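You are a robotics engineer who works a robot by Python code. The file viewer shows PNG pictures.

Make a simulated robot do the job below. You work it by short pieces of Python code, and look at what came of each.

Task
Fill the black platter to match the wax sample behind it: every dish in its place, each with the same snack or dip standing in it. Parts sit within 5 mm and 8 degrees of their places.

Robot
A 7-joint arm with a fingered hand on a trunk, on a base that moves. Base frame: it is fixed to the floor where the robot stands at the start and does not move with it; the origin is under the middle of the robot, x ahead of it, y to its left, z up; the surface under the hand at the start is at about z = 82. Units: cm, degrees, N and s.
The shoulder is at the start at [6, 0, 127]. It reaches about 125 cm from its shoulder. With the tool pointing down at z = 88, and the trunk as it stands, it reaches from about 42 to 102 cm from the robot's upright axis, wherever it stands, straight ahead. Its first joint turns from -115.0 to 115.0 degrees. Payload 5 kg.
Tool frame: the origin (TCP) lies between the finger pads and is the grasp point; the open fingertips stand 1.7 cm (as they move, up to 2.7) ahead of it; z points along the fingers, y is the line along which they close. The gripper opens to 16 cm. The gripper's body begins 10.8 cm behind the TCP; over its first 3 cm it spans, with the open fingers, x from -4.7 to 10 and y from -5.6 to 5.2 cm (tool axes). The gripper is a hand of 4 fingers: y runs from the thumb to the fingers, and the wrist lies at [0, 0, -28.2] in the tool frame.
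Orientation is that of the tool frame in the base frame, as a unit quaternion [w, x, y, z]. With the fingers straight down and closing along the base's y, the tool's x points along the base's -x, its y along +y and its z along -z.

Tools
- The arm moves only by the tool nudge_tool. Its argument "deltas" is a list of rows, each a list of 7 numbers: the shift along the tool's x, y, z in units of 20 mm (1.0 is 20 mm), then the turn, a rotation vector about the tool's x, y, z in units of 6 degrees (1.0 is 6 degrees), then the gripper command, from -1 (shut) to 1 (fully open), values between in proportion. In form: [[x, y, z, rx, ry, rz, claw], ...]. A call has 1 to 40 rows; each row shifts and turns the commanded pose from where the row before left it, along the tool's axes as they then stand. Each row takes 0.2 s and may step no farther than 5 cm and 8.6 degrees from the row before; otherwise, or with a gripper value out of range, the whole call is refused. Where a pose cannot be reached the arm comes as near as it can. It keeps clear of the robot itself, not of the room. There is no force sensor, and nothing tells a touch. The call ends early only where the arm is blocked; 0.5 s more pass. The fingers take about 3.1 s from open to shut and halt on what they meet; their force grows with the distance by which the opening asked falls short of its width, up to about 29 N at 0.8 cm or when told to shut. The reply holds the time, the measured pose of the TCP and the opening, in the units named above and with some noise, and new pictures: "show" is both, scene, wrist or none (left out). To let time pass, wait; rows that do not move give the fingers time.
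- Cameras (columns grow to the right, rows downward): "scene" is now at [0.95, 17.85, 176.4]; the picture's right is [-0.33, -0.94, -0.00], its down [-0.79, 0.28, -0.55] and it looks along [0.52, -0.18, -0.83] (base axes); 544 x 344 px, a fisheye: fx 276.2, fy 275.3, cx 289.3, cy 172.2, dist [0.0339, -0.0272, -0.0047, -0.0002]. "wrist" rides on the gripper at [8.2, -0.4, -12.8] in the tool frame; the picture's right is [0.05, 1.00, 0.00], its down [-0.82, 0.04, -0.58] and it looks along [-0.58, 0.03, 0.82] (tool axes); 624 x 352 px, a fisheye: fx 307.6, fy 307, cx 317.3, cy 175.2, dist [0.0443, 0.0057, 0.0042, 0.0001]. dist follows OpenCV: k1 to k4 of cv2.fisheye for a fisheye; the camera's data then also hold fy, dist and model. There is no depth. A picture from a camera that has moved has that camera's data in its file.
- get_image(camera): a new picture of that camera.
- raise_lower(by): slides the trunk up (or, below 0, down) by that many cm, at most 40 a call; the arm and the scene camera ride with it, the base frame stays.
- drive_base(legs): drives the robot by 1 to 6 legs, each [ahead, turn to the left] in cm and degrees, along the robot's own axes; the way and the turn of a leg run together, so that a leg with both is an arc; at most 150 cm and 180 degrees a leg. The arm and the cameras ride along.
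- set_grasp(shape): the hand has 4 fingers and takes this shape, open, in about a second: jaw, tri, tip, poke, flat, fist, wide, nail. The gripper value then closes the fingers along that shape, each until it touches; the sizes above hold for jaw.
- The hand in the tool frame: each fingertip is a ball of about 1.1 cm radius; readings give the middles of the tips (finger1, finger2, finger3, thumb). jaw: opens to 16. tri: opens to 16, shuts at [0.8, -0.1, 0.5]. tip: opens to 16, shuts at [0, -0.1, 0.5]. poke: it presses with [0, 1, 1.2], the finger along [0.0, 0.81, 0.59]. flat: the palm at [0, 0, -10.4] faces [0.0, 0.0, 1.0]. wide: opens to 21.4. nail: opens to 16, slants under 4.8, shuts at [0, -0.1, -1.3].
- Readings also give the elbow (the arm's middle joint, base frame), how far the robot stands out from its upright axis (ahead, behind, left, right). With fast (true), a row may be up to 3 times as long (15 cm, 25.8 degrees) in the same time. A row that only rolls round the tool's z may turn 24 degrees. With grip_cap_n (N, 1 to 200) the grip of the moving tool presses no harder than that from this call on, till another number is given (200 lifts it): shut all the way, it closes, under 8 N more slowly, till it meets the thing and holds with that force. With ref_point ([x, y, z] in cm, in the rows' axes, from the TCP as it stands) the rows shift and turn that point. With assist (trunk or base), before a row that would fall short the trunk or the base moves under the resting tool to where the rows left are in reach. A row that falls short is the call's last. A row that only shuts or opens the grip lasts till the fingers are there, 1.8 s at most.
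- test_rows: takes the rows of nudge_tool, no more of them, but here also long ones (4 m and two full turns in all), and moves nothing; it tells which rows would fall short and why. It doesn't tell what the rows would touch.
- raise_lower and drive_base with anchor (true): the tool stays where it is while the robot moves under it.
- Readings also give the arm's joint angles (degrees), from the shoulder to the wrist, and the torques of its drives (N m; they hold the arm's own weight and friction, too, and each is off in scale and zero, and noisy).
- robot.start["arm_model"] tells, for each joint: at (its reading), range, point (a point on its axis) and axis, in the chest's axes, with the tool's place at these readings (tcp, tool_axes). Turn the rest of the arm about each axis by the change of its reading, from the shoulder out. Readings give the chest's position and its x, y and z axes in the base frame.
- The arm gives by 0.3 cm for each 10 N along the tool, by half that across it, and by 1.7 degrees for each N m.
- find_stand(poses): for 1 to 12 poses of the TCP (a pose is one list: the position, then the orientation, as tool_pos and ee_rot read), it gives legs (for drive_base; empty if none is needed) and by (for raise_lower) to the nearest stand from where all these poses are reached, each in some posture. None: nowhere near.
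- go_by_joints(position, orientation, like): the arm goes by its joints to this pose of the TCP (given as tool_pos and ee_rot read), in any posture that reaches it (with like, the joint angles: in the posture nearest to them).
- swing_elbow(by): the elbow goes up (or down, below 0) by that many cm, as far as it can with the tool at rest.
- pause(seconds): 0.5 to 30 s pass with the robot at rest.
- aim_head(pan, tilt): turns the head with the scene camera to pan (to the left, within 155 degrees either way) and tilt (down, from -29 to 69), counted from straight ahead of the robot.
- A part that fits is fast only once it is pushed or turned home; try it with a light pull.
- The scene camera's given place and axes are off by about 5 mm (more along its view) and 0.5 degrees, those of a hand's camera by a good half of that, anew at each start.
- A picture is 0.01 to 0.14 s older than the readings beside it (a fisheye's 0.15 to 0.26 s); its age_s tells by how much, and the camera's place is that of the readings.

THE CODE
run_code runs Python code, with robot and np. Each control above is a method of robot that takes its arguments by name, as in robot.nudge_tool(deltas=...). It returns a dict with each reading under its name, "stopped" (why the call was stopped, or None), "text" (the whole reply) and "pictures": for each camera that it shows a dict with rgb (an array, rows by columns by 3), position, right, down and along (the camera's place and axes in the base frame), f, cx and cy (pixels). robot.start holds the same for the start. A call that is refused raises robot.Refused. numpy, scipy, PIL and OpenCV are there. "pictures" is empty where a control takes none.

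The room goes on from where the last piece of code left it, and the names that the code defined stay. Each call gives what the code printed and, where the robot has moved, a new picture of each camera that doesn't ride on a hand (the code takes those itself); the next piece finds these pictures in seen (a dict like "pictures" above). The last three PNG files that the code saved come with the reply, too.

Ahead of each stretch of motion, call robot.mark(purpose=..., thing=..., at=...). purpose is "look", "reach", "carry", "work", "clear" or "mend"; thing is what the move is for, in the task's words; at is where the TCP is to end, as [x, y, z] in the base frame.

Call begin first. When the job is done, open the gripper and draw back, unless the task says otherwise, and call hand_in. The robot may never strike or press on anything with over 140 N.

Request:
begin()

```text
The code runs in /workdir/runs/start0.
time_s: 0.0
tool_pos: [61.07, -39.66, 103.9]
ee_rot: [-0.001, 0.0, 1.0, 0.0]
gripper_width: 16.03
shape: jaw
fingertips: [[2.97, 8.97, 0.66], [0.09, 9.04, 0.67], [-3.05, 8.98, 0.65], [-0.04, -9.18, 0.42]]
joint angles: [48.8, 39.1, 17.7, 100.5, -16.4, 42.9, -112.7]
joint torques: [-4.65, -31.52, 3.24, -6.27, 0.59, 0.0, 0.22]
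elbow: [29.89, -25.28, 163.09]
trunk travel left (down, up): [-62.5, 36.5]
robot x, y, heading: [-0.16, -0.04, -0.2]
stands out: [67.8, 31.0, 35.0, 50.5]
chest position: [-0.05, 0.06, 126.95]
chest axes: [[1.0, 0.0, -0.0001], [0.0, 1.0, 0.0001], [0.0001, -0.0001, 1.0]]
head pan, tilt: [-19.4, 56.5]
at 0 s; pictures: scene
```

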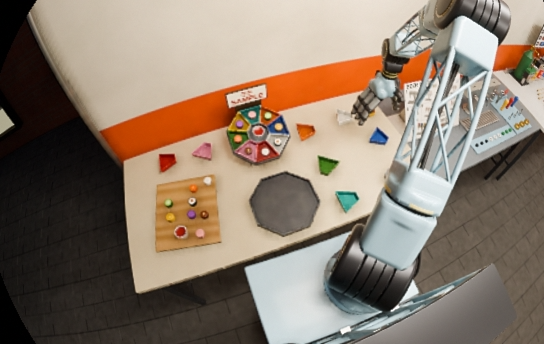

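```python
import numpy as np, cv2
from PIL import Image
print(robot.start.keys())
for k,v in robot.start.items():
    if k not in('pictures','text'): print(k,v)
s=robot.get_image(camera='scene'); w=robot.get_image(camera='wrist')
print(s.keys())
S=s['pictures']['scene']; W=w['pictures']['wrist']
for p in (S,W): print({k:v for k,v in p.items() if k!='rgb'})
def save(p,name,box=None,sc=3):
    im=p['rgb'] if isinstance(p,dict) else p
    if box is not None: im=im[box[1]:box[3],box[0]:box[2]]
    Image.fromarray(np.ascontiguousarray(im)).resize((int(im.shape[1]*sc),int(im.shape[0]*sc)),Image.BICUBIC).save(name)
save(S,'s.png',(130,70,410,270),5); save(W,'w.png',None,2)
```

```text
dict_keys(['stopped', 'text', 'time_s', 'tool_pos', 'ee_rot', 'gripper_width', 'shape', 'fingertips', 'joint angles', 'joint torques', 'elbow', 'trunk travel left (down, up)', 'robot x, y, heading', 'stands out', 'chest position', 'chest axes', 'head pan, tilt', 'pictures', 'arm_model'])
stopped None
time_s 0.0
tool_pos [61.07, -39.66, 103.9]
ee_rot [-0.001, 0.0, 1.0, 0.0]
gripper_width 16.03
shape jaw
fingertips [[2.97, 8.97, 0.66], [0.09, 9.04, 0.67], [-3.05, 8.98, 0.65], [-0.04, -9.18, 0.42]]
joint angles [48.8, 39.1, 17.7, 100.5, -16.4, 42.9, -112.7]
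joint torques [-4.65, -31.52, 3.24, -6.27, 0.59, 0.0, 0.22]
elbow [29.89, -25.28, 163.09]
trunk travel left (down, up) [-62.5, 36.5]
robot x, y, heading [-0.16, -0.04, -0.2]
stands out [67.8, 31.0, 35.0, 50.5]
chest position [-0.05, 0.06, 126.95]
chest axes [[1.0, 0.0, -0.0001], [0.0, 1.0, 0.0001], [0.0001, -0.0001, 1.0]]
head pan, tilt [-19.4, 56.5]
arm_model {'at': [48.75, 39.13, 17.7, 100.47, -16.38, 42.93, -112.7], 'range': [[-112.0, 112.0], [-18.0, 155.0], [-147.0, 147.0], [2.0, 147.0], [-164.0, 164.0], [-115.0, 115.0], [-172.0, 172.0]], 'point': [[5.99, 0.01, -9.99], [5.99, 0.01, 0.01], [12.22, -7.09, 11.63], [29.85, -25.2, 36.14], [41.45, -31.38, 28.17], [61.14, -39.62, 5.23], [61.14, -39.62, -1.77]], 'axis': [[0.0001, -0.0001, -1.0], [0.7519, 0.6593, 0.0], [0.416, -0.4744, 0.7758], [0.5607, 0.8055, 0.1918], [0.6284, -0.2631, -0.7321], [0.3859, 0.9225, -0.0003], [0.0, -0.0004, -1.0]], 'slides': [False, False, False, False, False, False, False], 'tcp': [61.14, -39.63, -22.94], 'tool_axes': [[-1.0, -0.0001, 0.0], [-0.0001, 1.0, -0.0004], [0.0, -0.0004, -1.0]]}
dict_keys(['stopped', 'text', 'taken', 'pictures'])
{'position': array([  0.95,  17.85, 176.4 ]), 'right': array([-3.317e-01, -9.434e-01, -1.000e-04]), 'down': array([-0.7869,  0.2767, -0.5516]), 'along': array([ 0.5204, -0.1829, -0.8341]), 'f': 276.2, 'cx': 289.3, 'cy': 172.2, 'fy': 275.3, 'dist': array([ 0.0339, -0.0272, -0.0047, -0.0002]), 'model': 'fisheye', 'age_s': 0.173}
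{'position': array([ 53.07, -40.14, 116.69]), 'right': array([-5.150e-02,  9.987e-01,  5.000e-04]), 'down': array([0.8153, 0.0418, 0.5776]), 'along': array([ 0.5768,  0.0302, -0.8164]), 'f': 307.6, 'cx': 317.3, 'cy': 175.2, 'fy': 307.0, 'dist': array([0.0443, 0.0057, 0.0042, 0.0001]), 'model': 'fisheye', 'age_s': 0.222}
at 0 s; pictures: s.png, w.png
```

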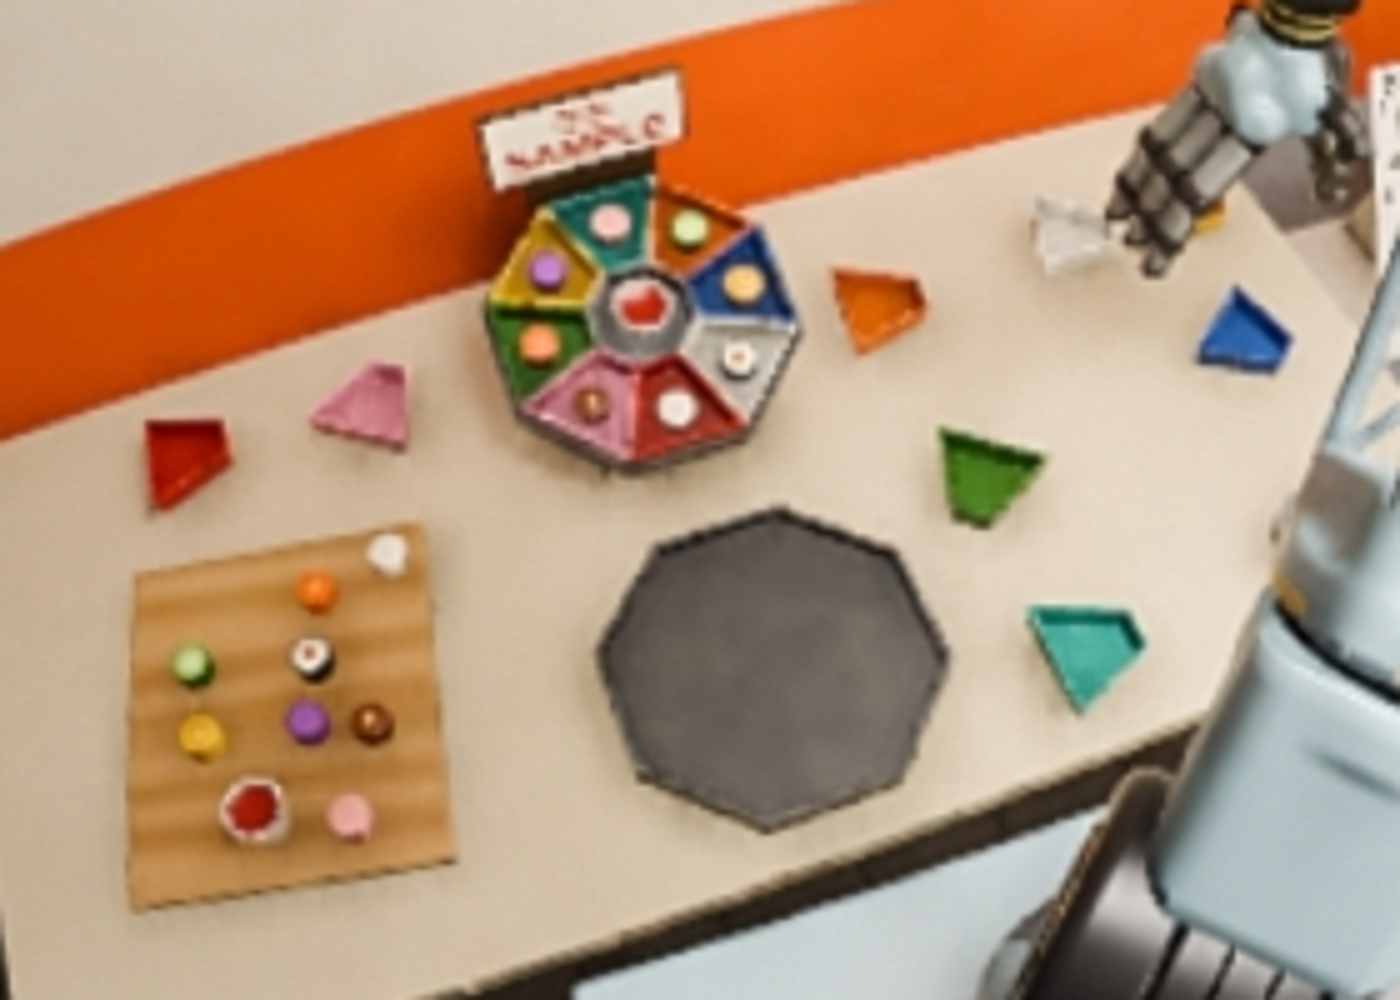

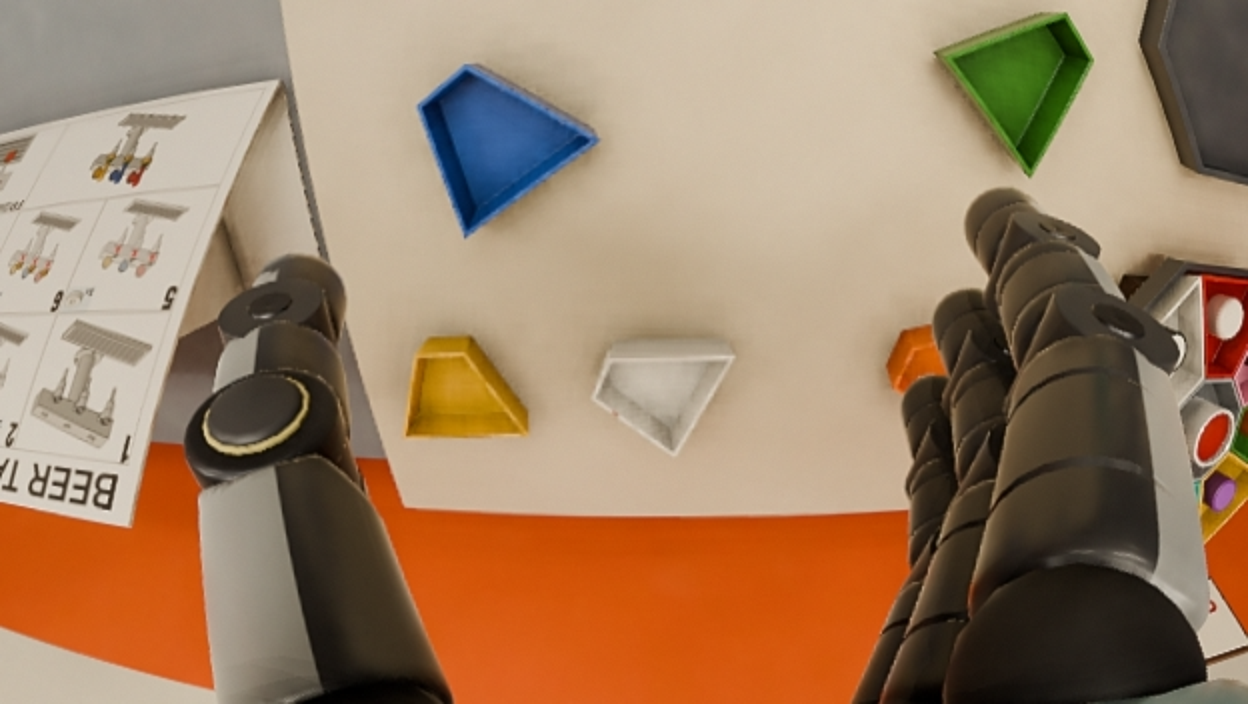

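```python
from scipy.spatial.transform import Rotation as Rot
from PIL import ImageDraw
def camR(p):
    R=np.array([p['right'],p['down'],p['along']],float)
    u,s_,vt=np.linalg.svd(R); return u@vt
def proj(p,P):
    P=np.asarray(P,float); sh=P.shape[:-1]
    Q=(P.reshape(-1,3)-p['position'])@camR(p).T
    r=np.hypot(Q[:,0],Q[:,1])+1e-12; th=np.arctan2(r,Q[:,2]); k=p['dist']
    td=th*(1+k[0]*th**2+k[1]*th**4+k[2]*th**6+k[3]*th**8)
    return np.stack([p['cx']+p['f']*td*Q[:,0]/r,p['cy']+p['fy']*td*Q[:,1]/r],-1).reshape(sh+(2,))
def ray(p,uv):
    uv=np.asarray(uv,float); sh=uv.shape[:-1]; uv=uv.reshape(-1,2)
    x=(uv[:,0]-p['cx'])/p['f']; y=(uv[:,1]-p['cy'])/p['fy']; td=np.hypot(x,y)+1e-12; th=td.copy(); k=p['dist']
    for i in range(20):
        th-= (th*(1+k[0]*th**2+k[1]*th**4+k[2]*th**6+k[3]*th**8)-td)/(1+3*k[0]*th**2+5*k[1]*th**4+7*k[2]*th**6+9*k[3]*th**8)
    d=np.stack([np.sin(th)*x/td,np.sin(th)*y/td,np.cos(th)],-1)@camR(p)
    return d.reshape(sh+(3,))
def unproj(p,uv,z):
    d=ray(p,uv); t=(z-p['position'][2])/d[...,2]
    return p['position']+d*t[...,None]
def grab(cam,n=6):
    ps=[robot.get_image(camera=cam)['pictures'][cam] for i in range(n)]
    p=dict(ps[-1]); p['rgb']=np.mean([q['rgb'].astype(float) for q in ps],0).round().astype(np.uint8)
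    for k in('position','right','down','along'): p[k]=np.mean([q[k] for q in ps],0)
    return p
def ortho(p,xr,yr,z,ppc=10,name=None,grid=5,polys=()):
    # picture: up = +x, left = +y
    xs=xr[1]-(np.arange(int((xr[1]-xr[0])*ppc))+.5)/ppc; ys=yr[1]-(np.arange(int((yr[1]-yr[0])*ppc))+.5)/ppc
    X,Y=np.meshgrid(xs,ys,indexing='ij'); uv=proj(p,np.stack([X,Y,np.full_like(X,z)],-1)).astype(np.float32)
    im=cv2.remap(p['rgb'],uv[...,0],uv[...,1],cv2.INTER_CUBIC)
    if name:
        I=Image.fromarray(im); d=ImageDraw.Draw(I,'RGBA')
        if grid:
            for x in np.arange(np.ceil(xr[0]/grid)*grid,xr[1],grid):
                v=(xr[1]-x)*ppc; d.line([(0,v),(I.width,v)],fill=(0,255,255,70)); d.text((2,v),'%g'%x,fill=(0,0,255,255))
            for y in np.arange(np.ceil(yr[0]/grid)*grid,yr[1],grid):
                u=(yr[1]-y)*ppc; d.line([(u,0),(u,I.height)],fill=(0,255,255,70)); d.text((u+1,2),'%g'%y,fill=(0,0,255,255))
        for pl in polys:
            pts=[((yr[1]-q[1])*ppc,(xr[1]-q[0])*ppc) for q in pl]; d.line(pts+pts[:1],fill=(255,0,255,255))
        I.save(name)
    return im
S0=grab('scene',12); W0=grab('wrist',12)
print(S0['position'],W0['position'])
ortho(S0,(25,100),(-65,65),82,11,'so.png'); ortho(W0,(45,100),(-65,10),82,16,'wo.png'); save(S0,'s.png',(215,80,335,245),8)
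```

```text
[  0.95  17.85 176.4 ] [ 53.07 -40.14 116.69]
at 0 s; pictures: so.png, wo.png, s.png
```

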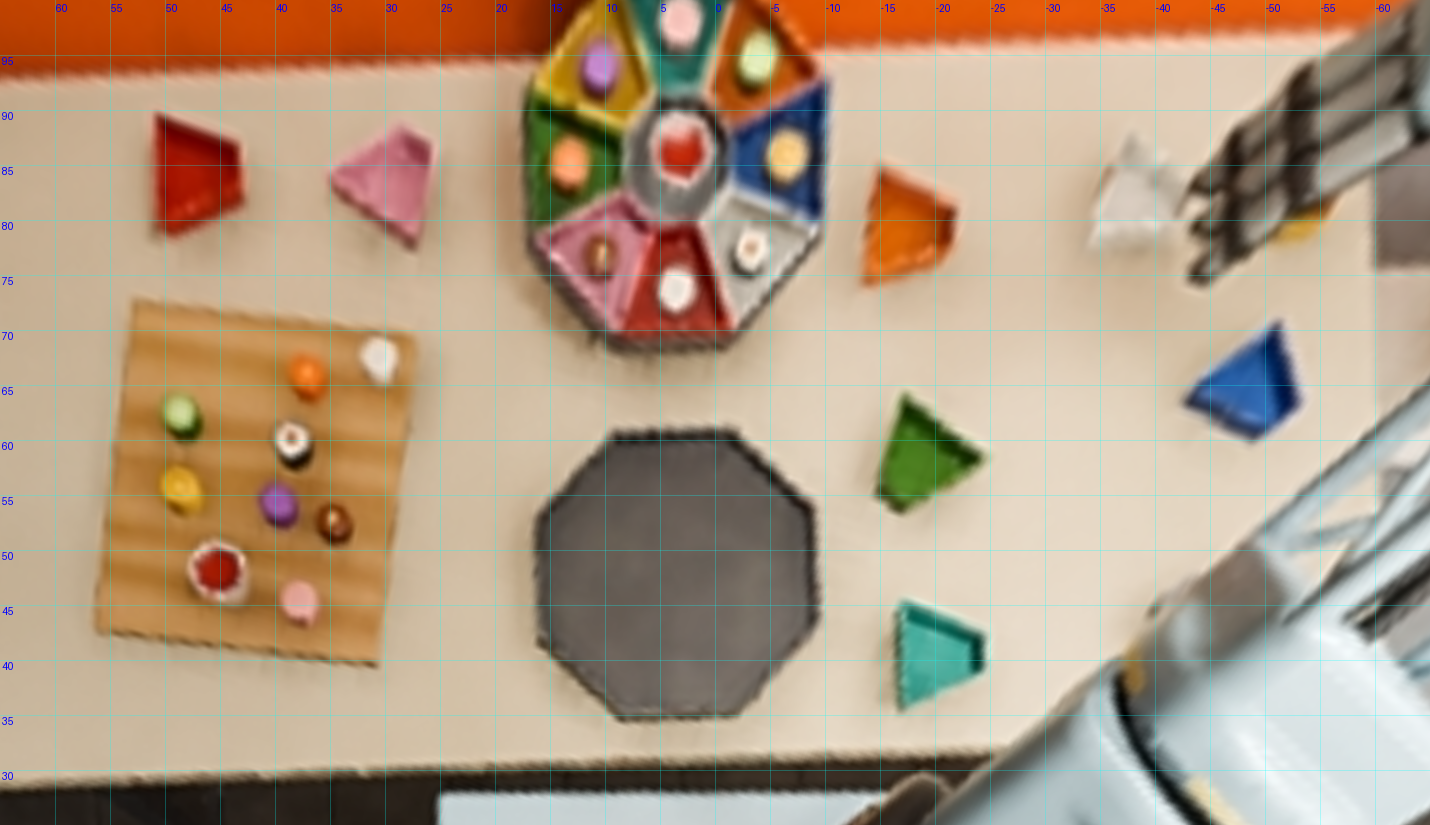

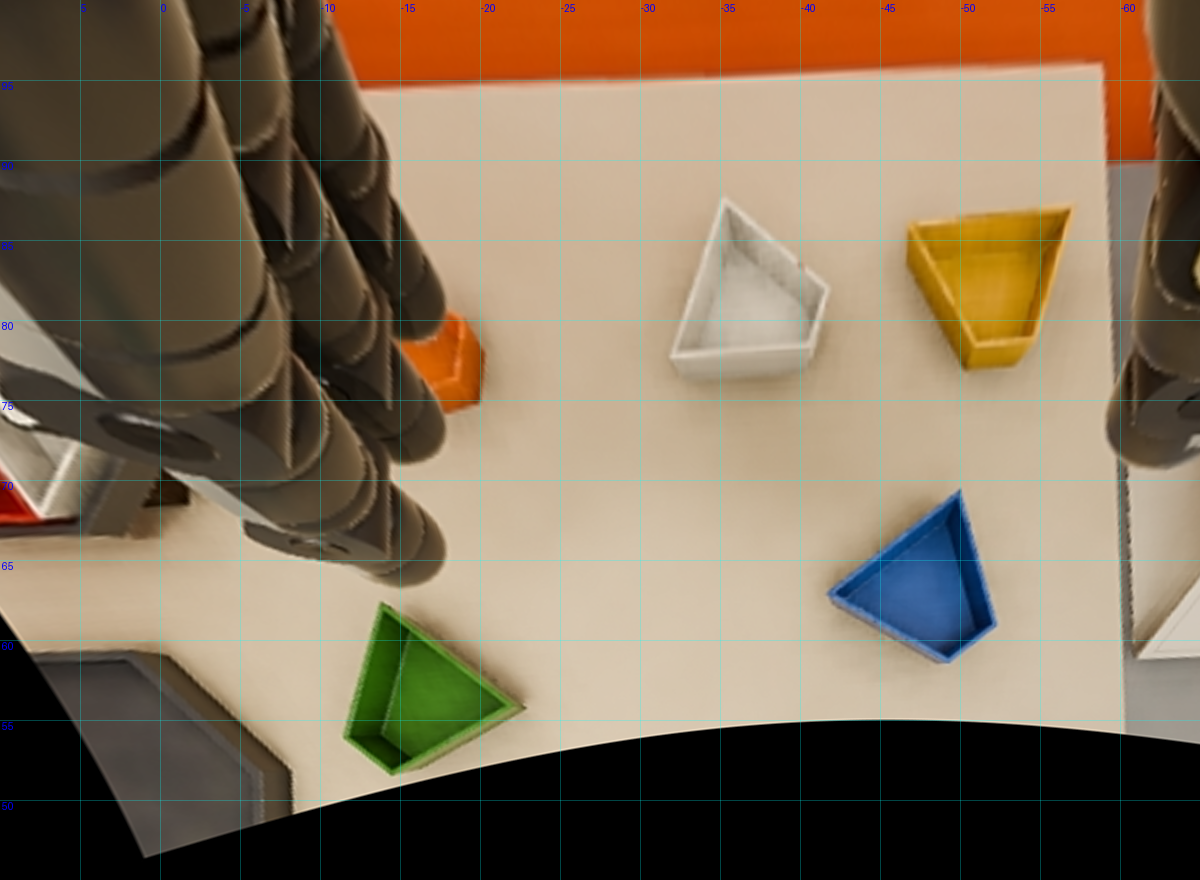

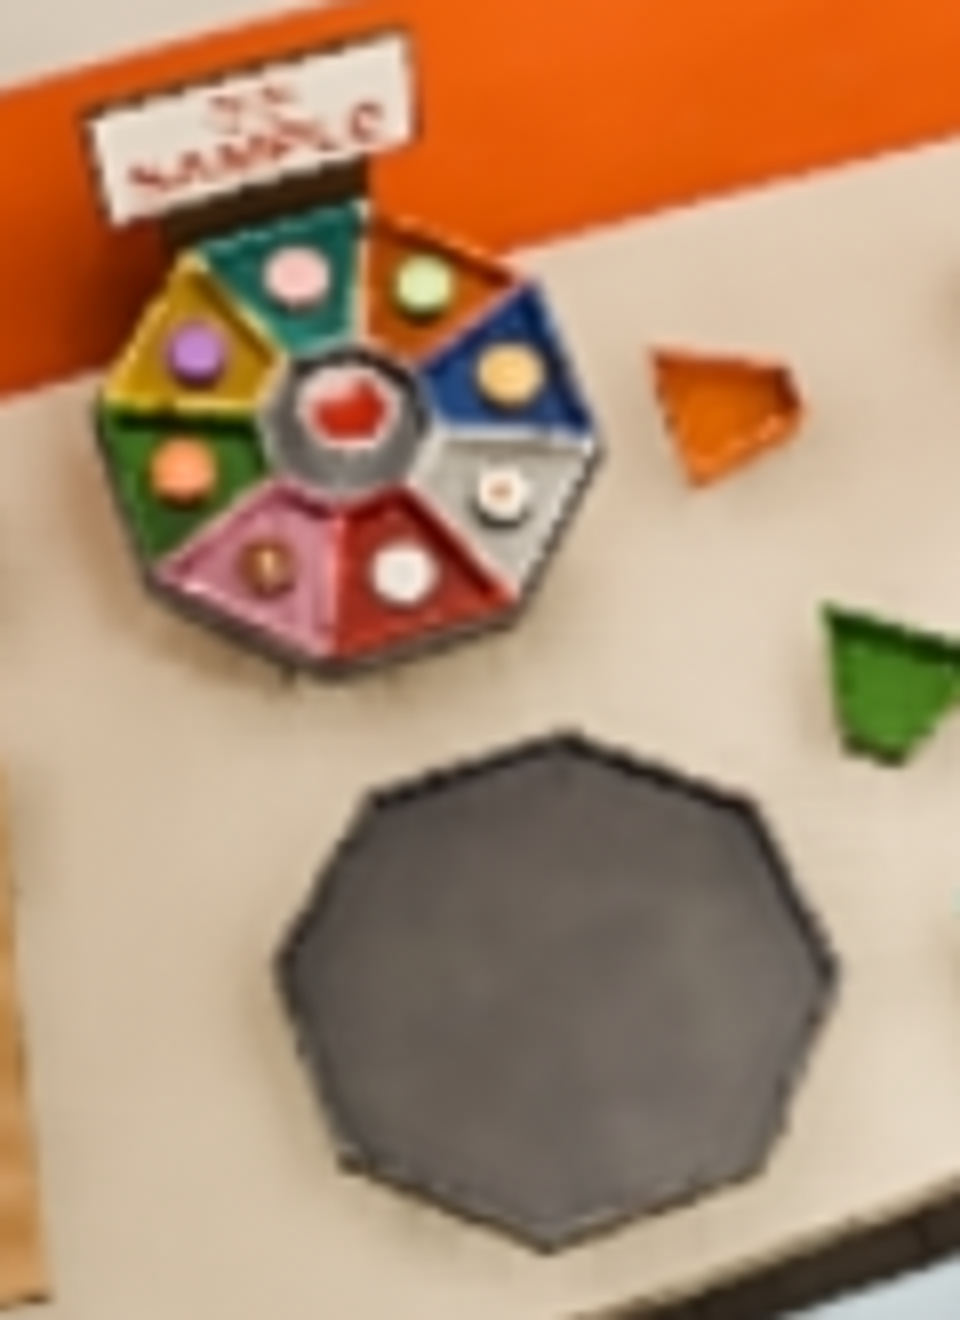

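```python
def zoom(p,box,sc,name,lines=(),pts=(),tick=10,gamma=1):
    im=p['rgb'][box[1]:box[3],box[0]:box[2]]
    if gamma!=1: im=(255*(im/255.)**gamma).astype(np.uint8)
    I=Image.fromarray(np.ascontiguousarray(im)).resize((int(im.shape[1]*sc),int(im.shape[0]*sc)),Image.BICUBIC)
    d=ImageDraw.Draw(I,'RGBA'); f=lambda q:((q[0]-box[0]+.5)*sc,(q[1]-box[1]+.5)*sc)
    if tick:
        for u in range(-(-box[0]//tick)*tick,box[2],tick):
            x=f((u,0))[0]; d.line([(x,0),(x,8)],fill=(0,0,255,255)); d.text((x+2,8),str(u),fill=(0,0,255,255))
        for v in range(-(-box[1]//tick)*tick,box[3],tick):
            y=f((0,v))[1]; d.line([(0,y),(8,y)],fill=(0,0,255,255)); d.text((10,y-5),str(v),fill=(0,0,255,255))
    for L in lines: d.line([f(q) for q in L],fill=(255,0,255,200))
    for q in pts:
        x,y=f(q); d.ellipse([x-2,y-2,x+2,y+2],fill=(0,255,255,255))
    if name: I.save(name)
    return I
zoom(W0,(200,20,310,130),9,'a.png'); zoom(W0,(195,155,380,235),8,'b.png'); zoom(W0,(455,0,624,110),8,'c.png',gamma=.7)
```

```text
at 0 s; pictures: a.png, b.png, c.png
```

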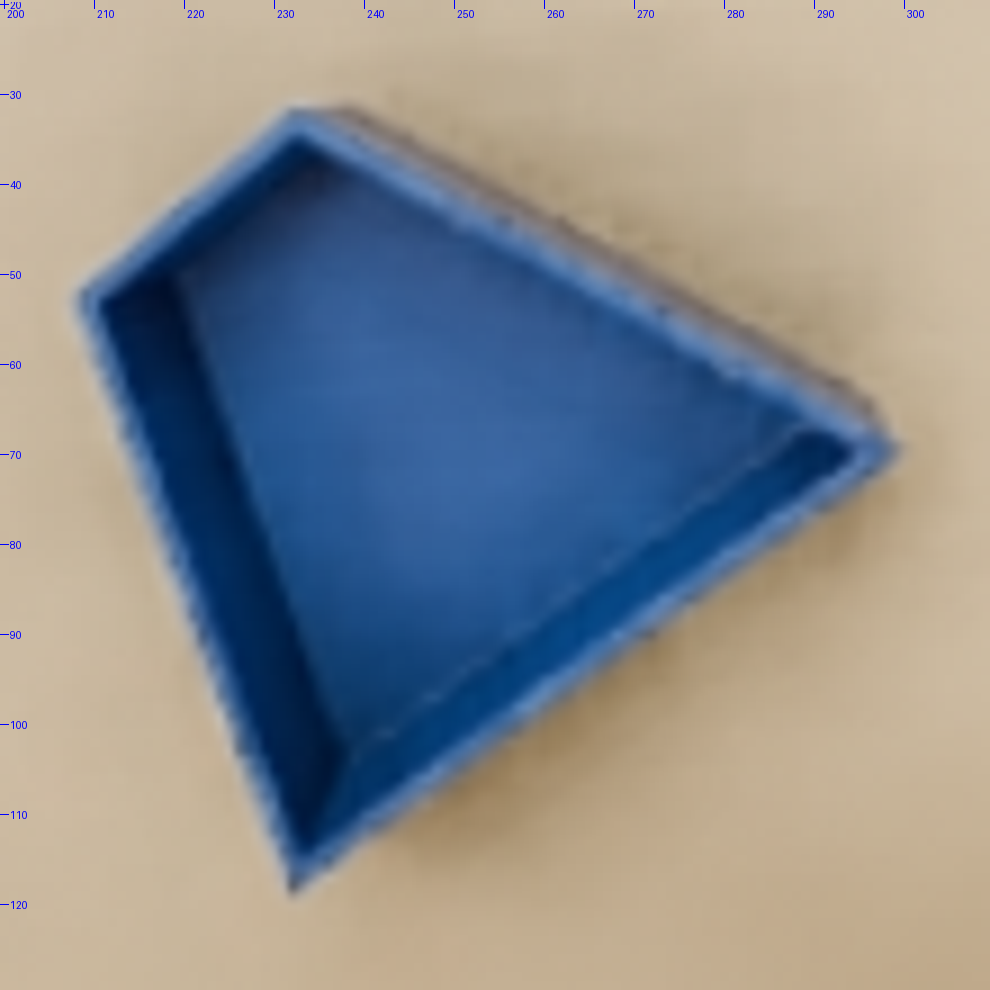

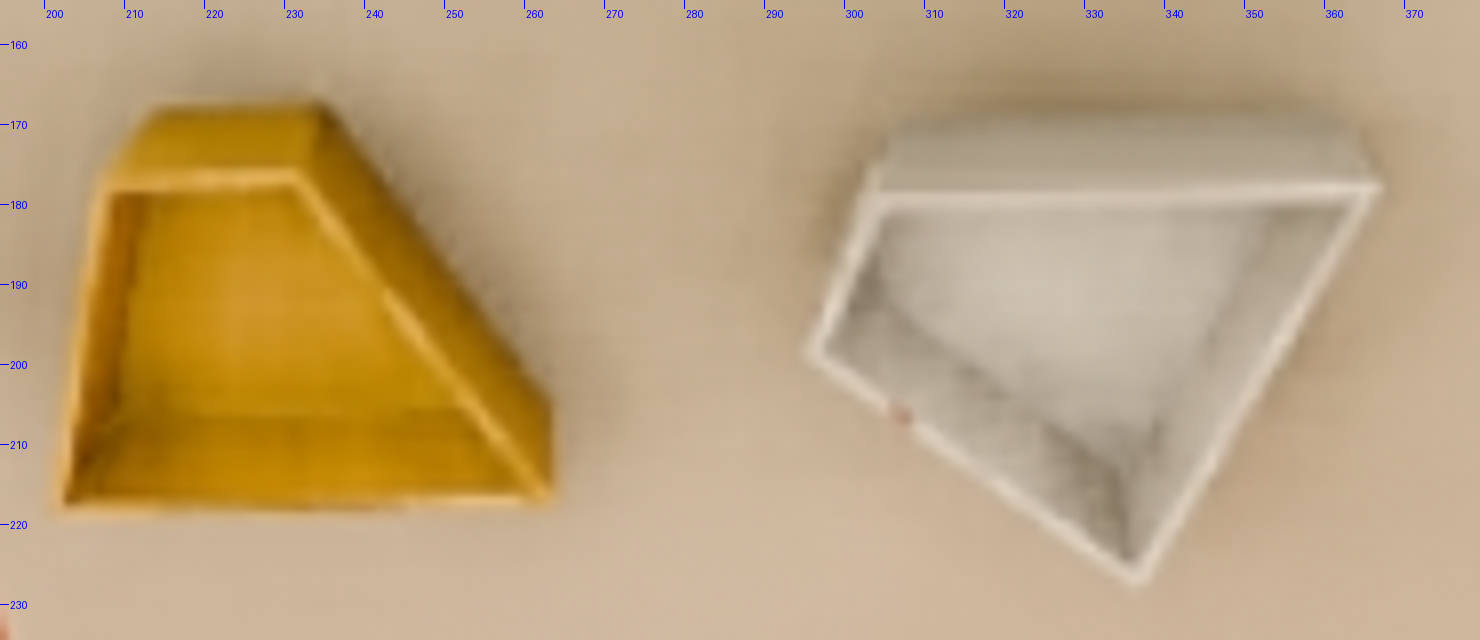

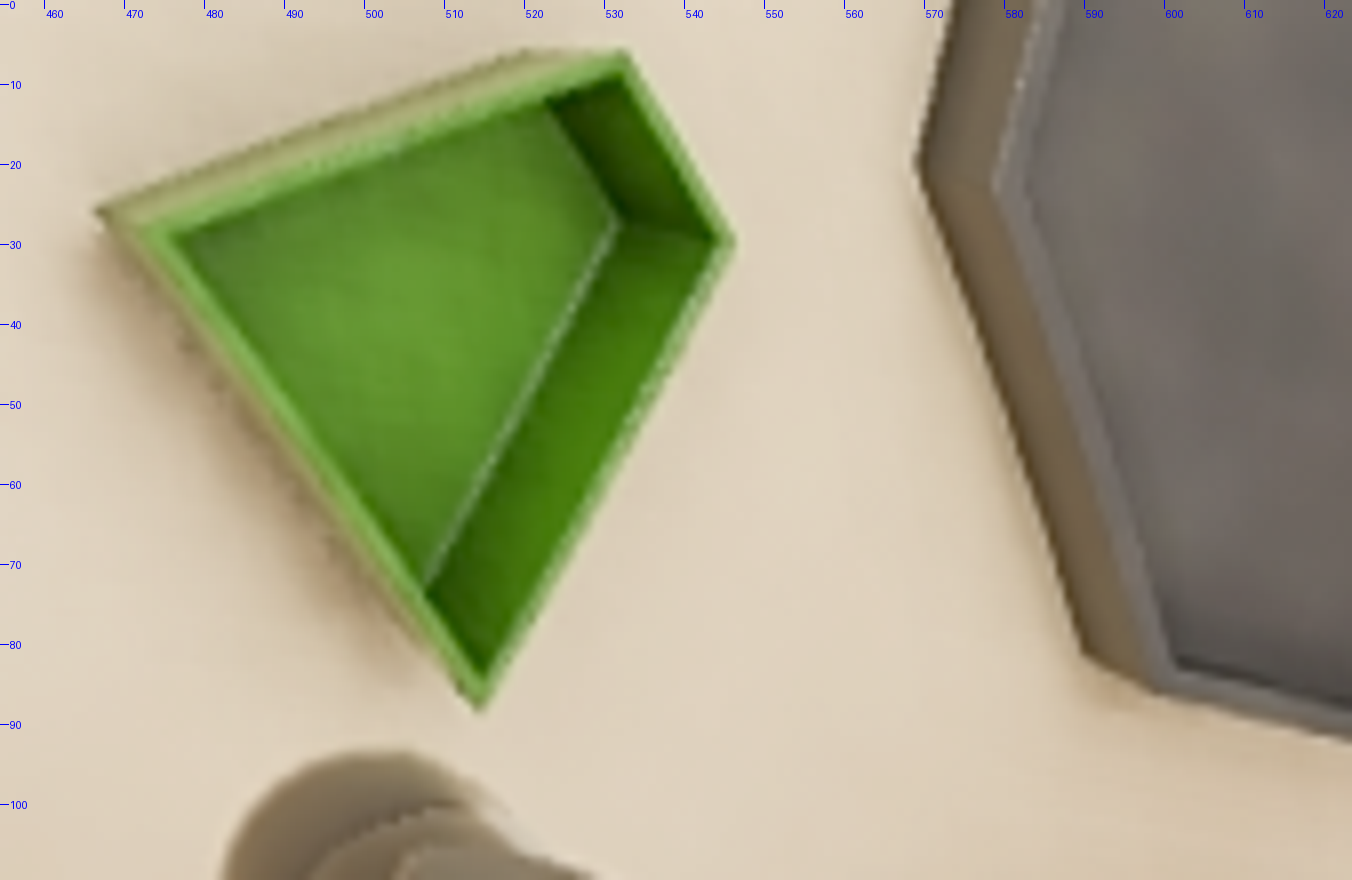

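```python
from scipy.optimize import least_squares
def z2p(box,sc,pts): return np.array([[box[0]+x/sc-.5,box[1]+y/sc-.5] for x,y in pts])
def dishpts(x,y,phi,L,l,d,z,ins=0):
    # corners: 0 short-left,1 long-left,2 long-right,3 short-right (n outward, left = +t)
    n=np.array([np.cos(np.radians(phi)),np.sin(np.radians(phi))]); t=np.array([-n[1],n[0]])
    a=np.arctan((L-l)/2/d)
    Lh=L/2-ins*(np.tan(a)+1/np.cos(a)); lh=l/2+ins*(np.tan(a)-1/np.cos(a)); dh=d/2-ins
    P=[np.r_[np.array([x,y])+n*u+t*v,z] for u,v in((-dh,lh),(dh,Lh),(dh,-Lh),(-dh,-lh))]
    return np.array(P)
obs={'blue':[(z2p((200,20),9,[(292,106),(903,449),(292,897),(74,295)]),[0,1,2,3],1),(z2p((200,20),9,[(355,103),(872,398)]),[0,1],0)],
'yellow':[(z2p((195,155),8,[(303,168),(559,503),(55,513),(100,174)]),[0,1,2,3],1),(z2p((195,155),8,[(327,99),(553,400),(152,106)]),[0,1,3],0)],
'white':[(z2p((195,155),8,[(868,188),(1386,180),(1142,590),(802,352)]),[0,1,2,3],1)],
'green':[(z2p((455,0),8,[(737,240),(480,714),(137,226),(627,50)]),[0,1,2,3],1),(z2p((455,0),8,[(92,210),(530,48)]),[2,3],0)]}
names=list(obs)
def res(v):
    L,l,d,h=v[:4]; r=[]
    for i,k in enumerate(names):
        x,y,ph=v[4+3*i:7+3*i]
        for uv,idx,top in obs[k]:
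            r+=list((proj(W0,dishpts(x,y,ph,L,l,d,82+h*top)[idx])-uv).ravel())
    return np.array(r)
f=least_squares(res,[9.6,3.7,7,2.5,62,-47,38,81,-52,5,80,-36,71,56,-17,-36]); print(f.x.round(2),f.fun.std())
for P in z2p((455,0),8,[(915,165),(1083,655)]): print(unproj(W0,P,82))
for z in(83,83.5,84,84.5): print(z,[unproj(W0,P,z).round(2) for P in z2p((455,0),8,[(993,195),(1158,695),(1025,195),(1175,668)])])
print(robot.test_rows(deltas=[[0,0,1,0,0,0,0]])['text'])
```

```text
[  9.75   3.54   7.49   2.3   62.3  -47.82  37.86  80.52 -51.56   5.86
  79.43 -37.61  71.98  55.75 -17.06 -37.91] 1.0657554185974996
[51.80995792 -8.20174572 82.        ]
[59.02257673 -0.53789195 82.        ]
83 [array([51.88, -7.3 , 83.  ]), array([59.19,  0.69, 83.  ]), array([51.7, -6.6, 83. ]), array([58.62,  0.87, 83.  ])]
83.5 [array([51.9 , -7.79, 83.5 ]), array([5.91e+01, 8.00e-02, 8.35e+01]), array([51.72, -7.1 , 83.5 ]), array([58.54,  0.26, 83.5 ])]
84 [array([51.92, -8.27, 84.  ]), array([59.  , -0.52, 84.  ]), array([51.74, -7.6 , 84.  ]), array([58.46, -0.35, 84.  ])]
84.5 [array([51.93, -8.76, 84.5 ]), array([58.91, -1.13, 84.5 ]), array([51.77, -8.09, 84.5 ]), array([58.37, -0.96, 84.5 ])]
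every row is in reach
fingertips at the last pose, as now bent (base frame): [[58.1, -30.6, 101.3], [61.1, -30.6, 101.3], [64.1, -30.6, 101.3], [61.1, -48.8, 101.6]]
at 0 s; pictures: scene
```

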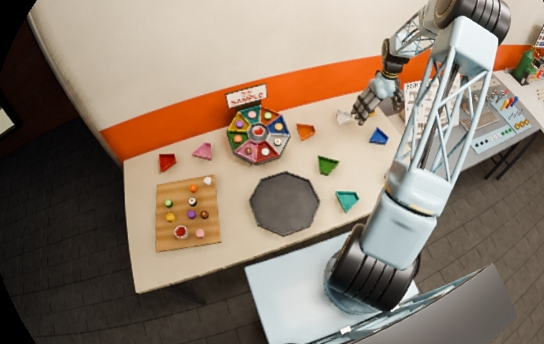

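```python
def Rphi(phi,tilt=(0,0)):
    c,s=np.cos(np.radians(phi)),np.sin(np.radians(phi))
    R=np.array([[-s,c,0],[c,s,0],[0,0,-1]]).T
    return R@Rot.from_rotvec(np.radians([tilt[0],tilt[1],0])).as_matrix()
def q2R(q): return Rot.from_quat([q[1],q[2],q[3],q[0]]).as_matrix()
def R2q(R):
    q=Rot.from_matrix(R).as_quat(); return [q[3],q[0],q[1],q[2]]
CMD={'p':np.array([61.1,-39.65,103.95]),'phi':90.,'tilt':np.array([0.,0.]),'g':1.}
def rows_from(poses,start=None):
    st=start or CMD; p=st['p']; R=Rphi(st['phi'],st['tilt']); rows=[]
    for q in poses:
        R2=Rphi(q['phi'],q['tilt'])
        rows.append([float(a) for a in np.r_[R.T@(q['p']-p)/2,np.degrees(Rot.from_matrix(R.T@R2).as_rotvec())/6,q['g']]]); p=q['p']; R=R2
    return rows
def P(x,y,z,phi,g=None,tilt=(0,0)): return {'p':np.array([x,y,z],float),'phi':float(phi),'tilt':np.array(tilt,float),'g':CMD['g'] if g is None else float(g)}
def lerp(a,b,t): return {k:a[k]+(b[k]-a[k])*t for k in a}
def coarse(ws):
    out=[];a=CMD
    for b in ws:
        n=int(max(1,np.ceil(abs(b['phi']-a['phi'])/90)))
        out+=[lerp(a,b,(i+1)/n) for i in range(n)]; a=b
    return out
def test(ws): 
    r=robot.test_rows(deltas=rows_from(coarse(ws))); return r['text'].split('fingertips at')[0].strip()
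pc=np.array([47,4.])
for nm,ph in (('blue',-90),('white',-135),('orange',-45),('teal',0),('yellow',45),('green',90),('pink',135),('red',180)):
    c=pc+8*np.array([np.cos(np.radians(ph)),np.sin(np.radians(ph))])
    print(nm,c.round(1),test([P(*c,95,ph),P(*c,86.5,ph)]))
for nm,c,ph in (('yellow',(80.5,-51.6),6),('red',(81,46),91),('teal',(39,-19),90),('pink',(81,30),139)):
    print(nm,test([P(*c,95,ph),P(*c,85.5,ph)]))
zoom(W0,(550,110,624,290),7,'a.png',gamma=.7)
```

```text
blue [47. -4.] every row is in reach
white [41.3 -1.7] would fall short: row 3 (row 3: joint 4 at its end (1 is at the shoulder); short by 0.5 cm and 2.0 degrees; another posture of the arm reaches the last pose; with assist the robot looks for a place from which the rows are in reach)
orange [52.7 -1.7] every row is in reach
teal [55.  4.] every row is in reach
yellow [52.7  9.7] every row is in reach
green [47. 12.] every row is in reach
pink [41.3  9.7] every row is in reach
red [39.  4.] would fall short: row 1, 2 (row 1: joint 4 at its end (1 is at the shoulder); short by 5.7 cm and 10.0 degrees; the last pose is in reach with the trunk moved by 5.0 cm; with assist the robot looks for a place from which the rows are in reach)
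yellow every row is in reach
red every row is in reach
teal every row is in reach
pink every row is in reach
at 0 s; pictures: scene, a.png
```

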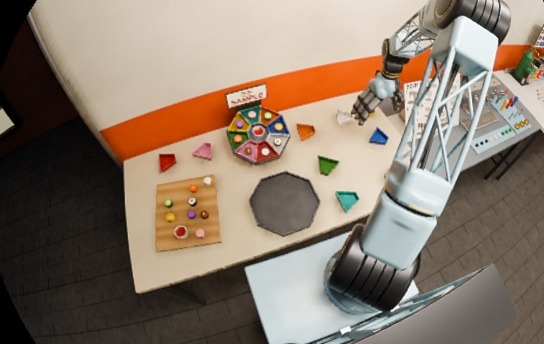

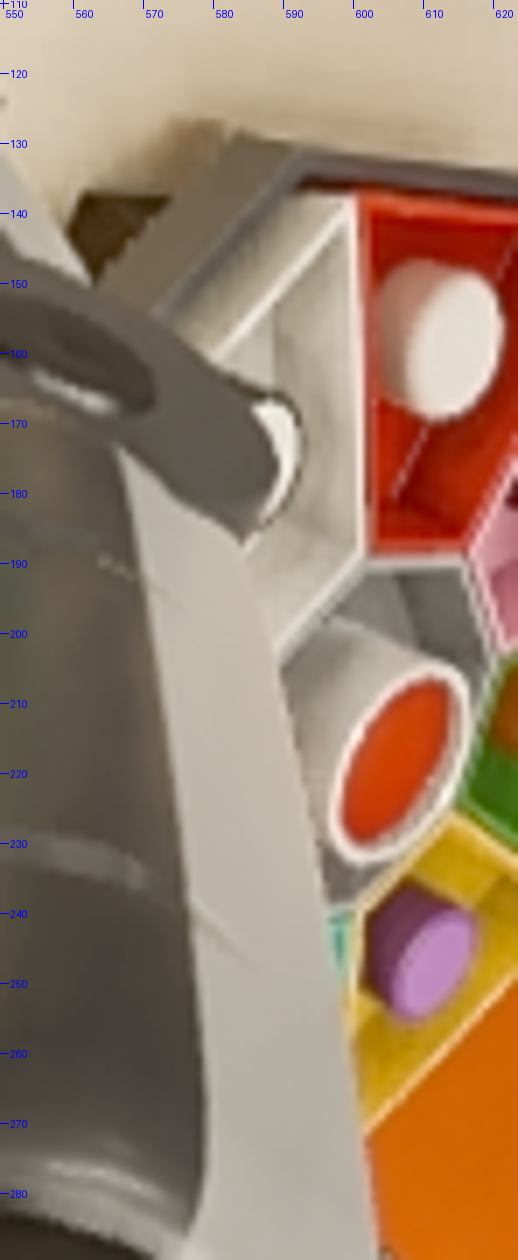

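```python
AM=robot.start['arm_model']; A_at=np.array(AM['at']); A_rg=np.array(AM['range']); A_pt=np.array(AM['point']); A_ax=np.array(AM['axis'])
def fk(q,chest=np.array([0,0,127.])):
    R=np.eye(3); t=np.zeros(3); pts=[]
    for i in range(7):
        pts.append(R@A_pt[i]+t+chest)
        Ri=Rot.from_rotvec(A_ax[i]/np.linalg.norm(A_ax[i])*np.radians(q[i]-A_at[i])).as_matrix()
        t=t+R@(A_pt[i]-Ri@A_pt[i]); R=R@Ri
    return R@np.array(AM['tcp'])+t+chest,R@np.array(AM['tool_axes']).T,np.array(pts)
def ik(p,R,q0,dz=0,w=0.002):
    def r(q):
        pp,RR,_=fk(q,np.array([0,0,127.+dz])); return np.r_[pp-p,30*Rot.from_matrix(RR.T@R).as_rotvec(),w*(q[2]-0)]
    f=least_squares(r,np.clip(q0,A_rg[:,0]+.1,A_rg[:,1]-.1),bounds=(A_rg[:,0],A_rg[:,1])); return f.x,np.linalg.norm(f.fun[:6])
for dz in(0,8,12,16):
    print('dz',dz)
    for nm,p,ph in(('red',(39,4,86.5),180),('redhi',(39,4,93),180),('redhi2',(39,4,98),180),('white',(41.3,-1.7,93),-135),('yel',(80.5,-51.6,85.5),6),('redp',(81,46,85.5),91),('teal',(39,-19,98),90)):
        q0=A_at.copy(); q0[0]=-np.degrees(np.arctan2(p[1],p[0]-6)); q0[2]=0;q0[4]=0; q0[6]=-ph-q0[0]+10
        q,e=ik(np.array(p,float),Rphi(ph),q0,dz); print(' ',nm,q.round(0),round(e,2))
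zoom(S0,(350,140,410,210),14,'a.png')
```

```text
dz 0
  red [ -16.   43.   -9.  147.  -33.  -11. -139.] 0.2
  redhi [   0.   32.    7.  147.  -56.    5. -118.] 1.45
  redhi2 [   8.   25.   16.  147.  -31.   13. -143.] 1.81
  white [  3.  32.   0. 147.   1.   1. 132.] 0.0
  yel [ 35.  76.   0.  47.   0.  57. -41.] 0.0
  redp [-32.  72.   0.  56.   0.  52. -59.] 0.0
  teal [  30.   25.    0.  144.    0.   11. -120.] 0.0
dz 8
  red [  -7.   55.   -0.  143.   -1.  -18. -172.] 0.0
  redhi [  -7.   45.   -0.  147.   -1.  -12. -172.] 0.0
  redhi2 [ -16.   38.  -10.  147.  -64.   -6. -108.] 0.99
  white [  3.  45.  -0. 144.  -0.  -9. 132.] 0.0
  yel [ 35.  84.   0.  40.   0.  56. -41.] 0.0
  redp [-32.  79.   0.  50.   0.  50. -59.] 0.0
  teal [  30.   37.    0.  143.    2.    0. -122.] 0.0
dz 12
  red [  -7.   61.   -0.  140.   -1.  -21. -172.] 0.0
  redhi [  -7.   52.   -0.  144.   -1.  -16. -172.] 0.0
  redhi2 [ -12.   44.   -5.  147.  -18.  -11. -155.] 0.07
  white [  3.  51.  -0. 142.  -0. -13. 132.] 0.0
  yel [ 35.  89.   0.  35.   0.  56. -41.] 0.0
  redp [-32.  84.   0.  47.   0.  50. -59.] 0.0
  teal [  30.   43.   -0.  141.   -0.   -4. -120.] 0.0
dz 16
  red [  -7.   67.   -0.  137.   -1.  -23. -172.] 0.0
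  redhi [  -7.   58.   -0.  142.   -1.  -19. -172.] 0.0
  redhi2 [  -7.   50.   -0.  145.   -1.  -15. -172.] 0.0
  white [  3.  57.  -0. 139.  -0. -16. 132.] 0.0
  yel [ 35.  95.   0.  28.  -0.  58. -41.] 0.0
  redp [-32.  88.  -0.  42.   0.  50. -59.] 0.0
  teal [  30.   49.   -0.  139.   -0.   -8. -120.] 0.0
at 0 s; pictures: a.png
```

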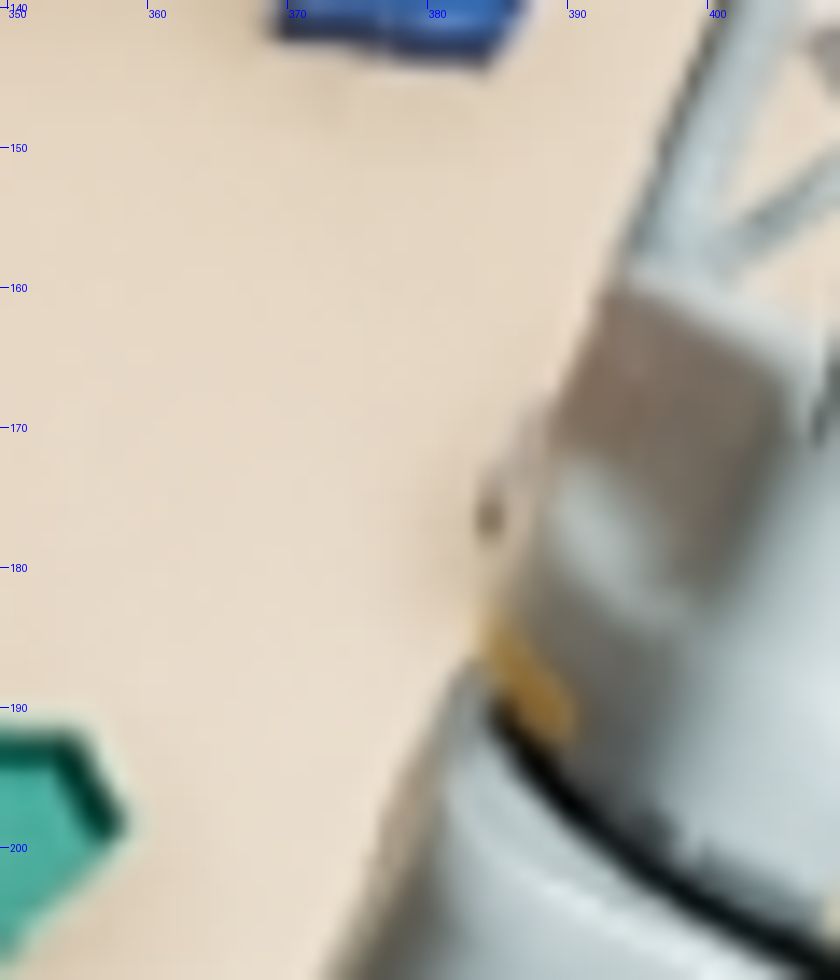

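```python
LOG=[]
def gw(w): return float(np.clip(w/8-1,-1,1))
def plan(ws,vmax=4.0,wmax=8.2,rnd=1.0,start=None,vend=None):
    st=start or CMD; pts=[st]+list(ws)
    V=np.array([np.r_[q['p'],q['phi'],q['tilt']] for q in pts])
    def cost(d): return np.maximum(np.linalg.norm(d[...,:3],axis=-1)/vmax,np.linalg.norm(d[...,3:],axis=-1)/wmax)
    s=np.r_[0,np.cumsum(cost(np.diff(V,axis=0))+1e-6)]; T=s[-1]
    ds=0.02; u=np.linspace(0,T,max(int(T/ds),3)); D=np.stack([np.interp(u,s,V[:,i]) for i in range(6)],1)
    k=int(rnd/2/ds)
    if k>0 and len(ws)>1 and len(u)>2*k+2:
        pad=np.r_[2*D[0]-D[k:0:-1],D,2*D[-1]-D[-2:-k-2:-1]]
        D=np.stack([np.convolve(pad[:,i],np.ones(2*k+1)/(2*k+1),'valid') for i in range(6)],1)
    # ease in and out
    n=int(np.ceil(T+1.6))
    while True:
        t=(np.arange(n)+.5); v=np.minimum(1,np.minimum(t,n-t)/2.0)
        if v.sum()>=T: break
        n+=1
    uu=np.cumsum(v)/v.sum()*T; out=[]
    for a in uu:
        r=np.array([np.interp(a,u,D[:,i]) for i in range(6)]); j=min(np.searchsorted(s,a-1e-9),len(pts)-1); j=max(j,1)
        out.append({'p':r[:3],'phi':r[3],'tilt':r[4:],'g':pts[j]['g']})
    out[-1]=dict(pts[-1]); return out
def rep(r):
    R=q2R(r['ee_rot']); Rc=Rphi(CMD['phi'],CMD['tilt'])
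    print('t',r['time_s'],'stop',r['stopped'],'pos',r['tool_pos'],'err',(np.array(r['tool_pos'])-CMD['p']).round(2),'rot err',np.degrees(Rot.from_matrix(R@Rc.T).as_rotvec()).round(2),'w',r['gripper_width'],'\n  tips',r['fingertips'],'\n  q',r['joint angles'])
def run(poses,check=True,**kw):
    global LAST
    for i in range(0,len(poses),40):
        ch=poses[i:i+40]; rows=rows_from(ch)
        if check:
            t=robot.test_rows(deltas=rows)['text']
            if not t.startswith('every row'): print(t); raise RuntimeError('short')
        r=robot.nudge_tool(deltas=rows,**kw); CMD.update(ch[-1]); LAST=r; LOG.append(r)
        if r['stopped']: print(r['text']); raise RuntimeError('stopped')
    rep(r); return r
def move(ws,vmax=4.0,wmax=8.2,rnd=1.0,**kw): return run(plan(ws,vmax,wmax,rnd),**kw)
def grip(g,n=1,**kw):
    q=dict(CMD); q['g']=g; return run([q]*n,check=False,**kw)
VIEWS={'W0':W0}; W0['tool']=(np.array(robot.start['tool_pos']),q2R(robot.start['ee_rot'])); W0['tips']=np.array(robot.start['fingertips'])
def view(name,n=6):
    p=grab('wrist',n); p['tool']=(np.array(LAST['tool_pos']),q2R(LAST['ee_rot'])); p['tips']=np.array(LAST['fingertips']); VIEWS[name]=p; return p
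robot.mark(purpose='reach',thing='blue dish',at=[62.3,-47.8,85.6])
r=robot.raise_lower(by=12,anchor=True); LAST=r; rep(r)
r=move([P(62.3,-47.8,93,37.9,gw(11))])
W1=view('W1'); save(W1,'w.png',None,2)
```

```text
t 2.4 stop None pos [61.08, -39.72, 104.01] err [-0.02 -0.07  0.06] rot err [0.   0.11 0.  ] w 16.03 
  tips [[3.01, 9.0, 0.55], [0.09, 9.04, 0.67], [-3.05, 8.98, 0.65], [-0.04, -9.18, 0.42]] 
  q [46.1, 48.8, 14.2, 100.3, -19.6, 33.3, -110.1]
t 4.6 stop None pos [62.31, -47.71, 93.0] err [0.01 0.09 0.  ] rot err [0.   0.   0.15] w 10.9 
  tips [[2.97, 6.64, 0.73], [0.1, 6.63, 0.7], [-2.99, 6.6, 0.71], [0.01, -6.85, 0.43]] 
  q [41.8, 62.1, 2.3, 86.5, -3.9, 31.4, -75.4]
at 5 s; pictures: scene, w.png
```

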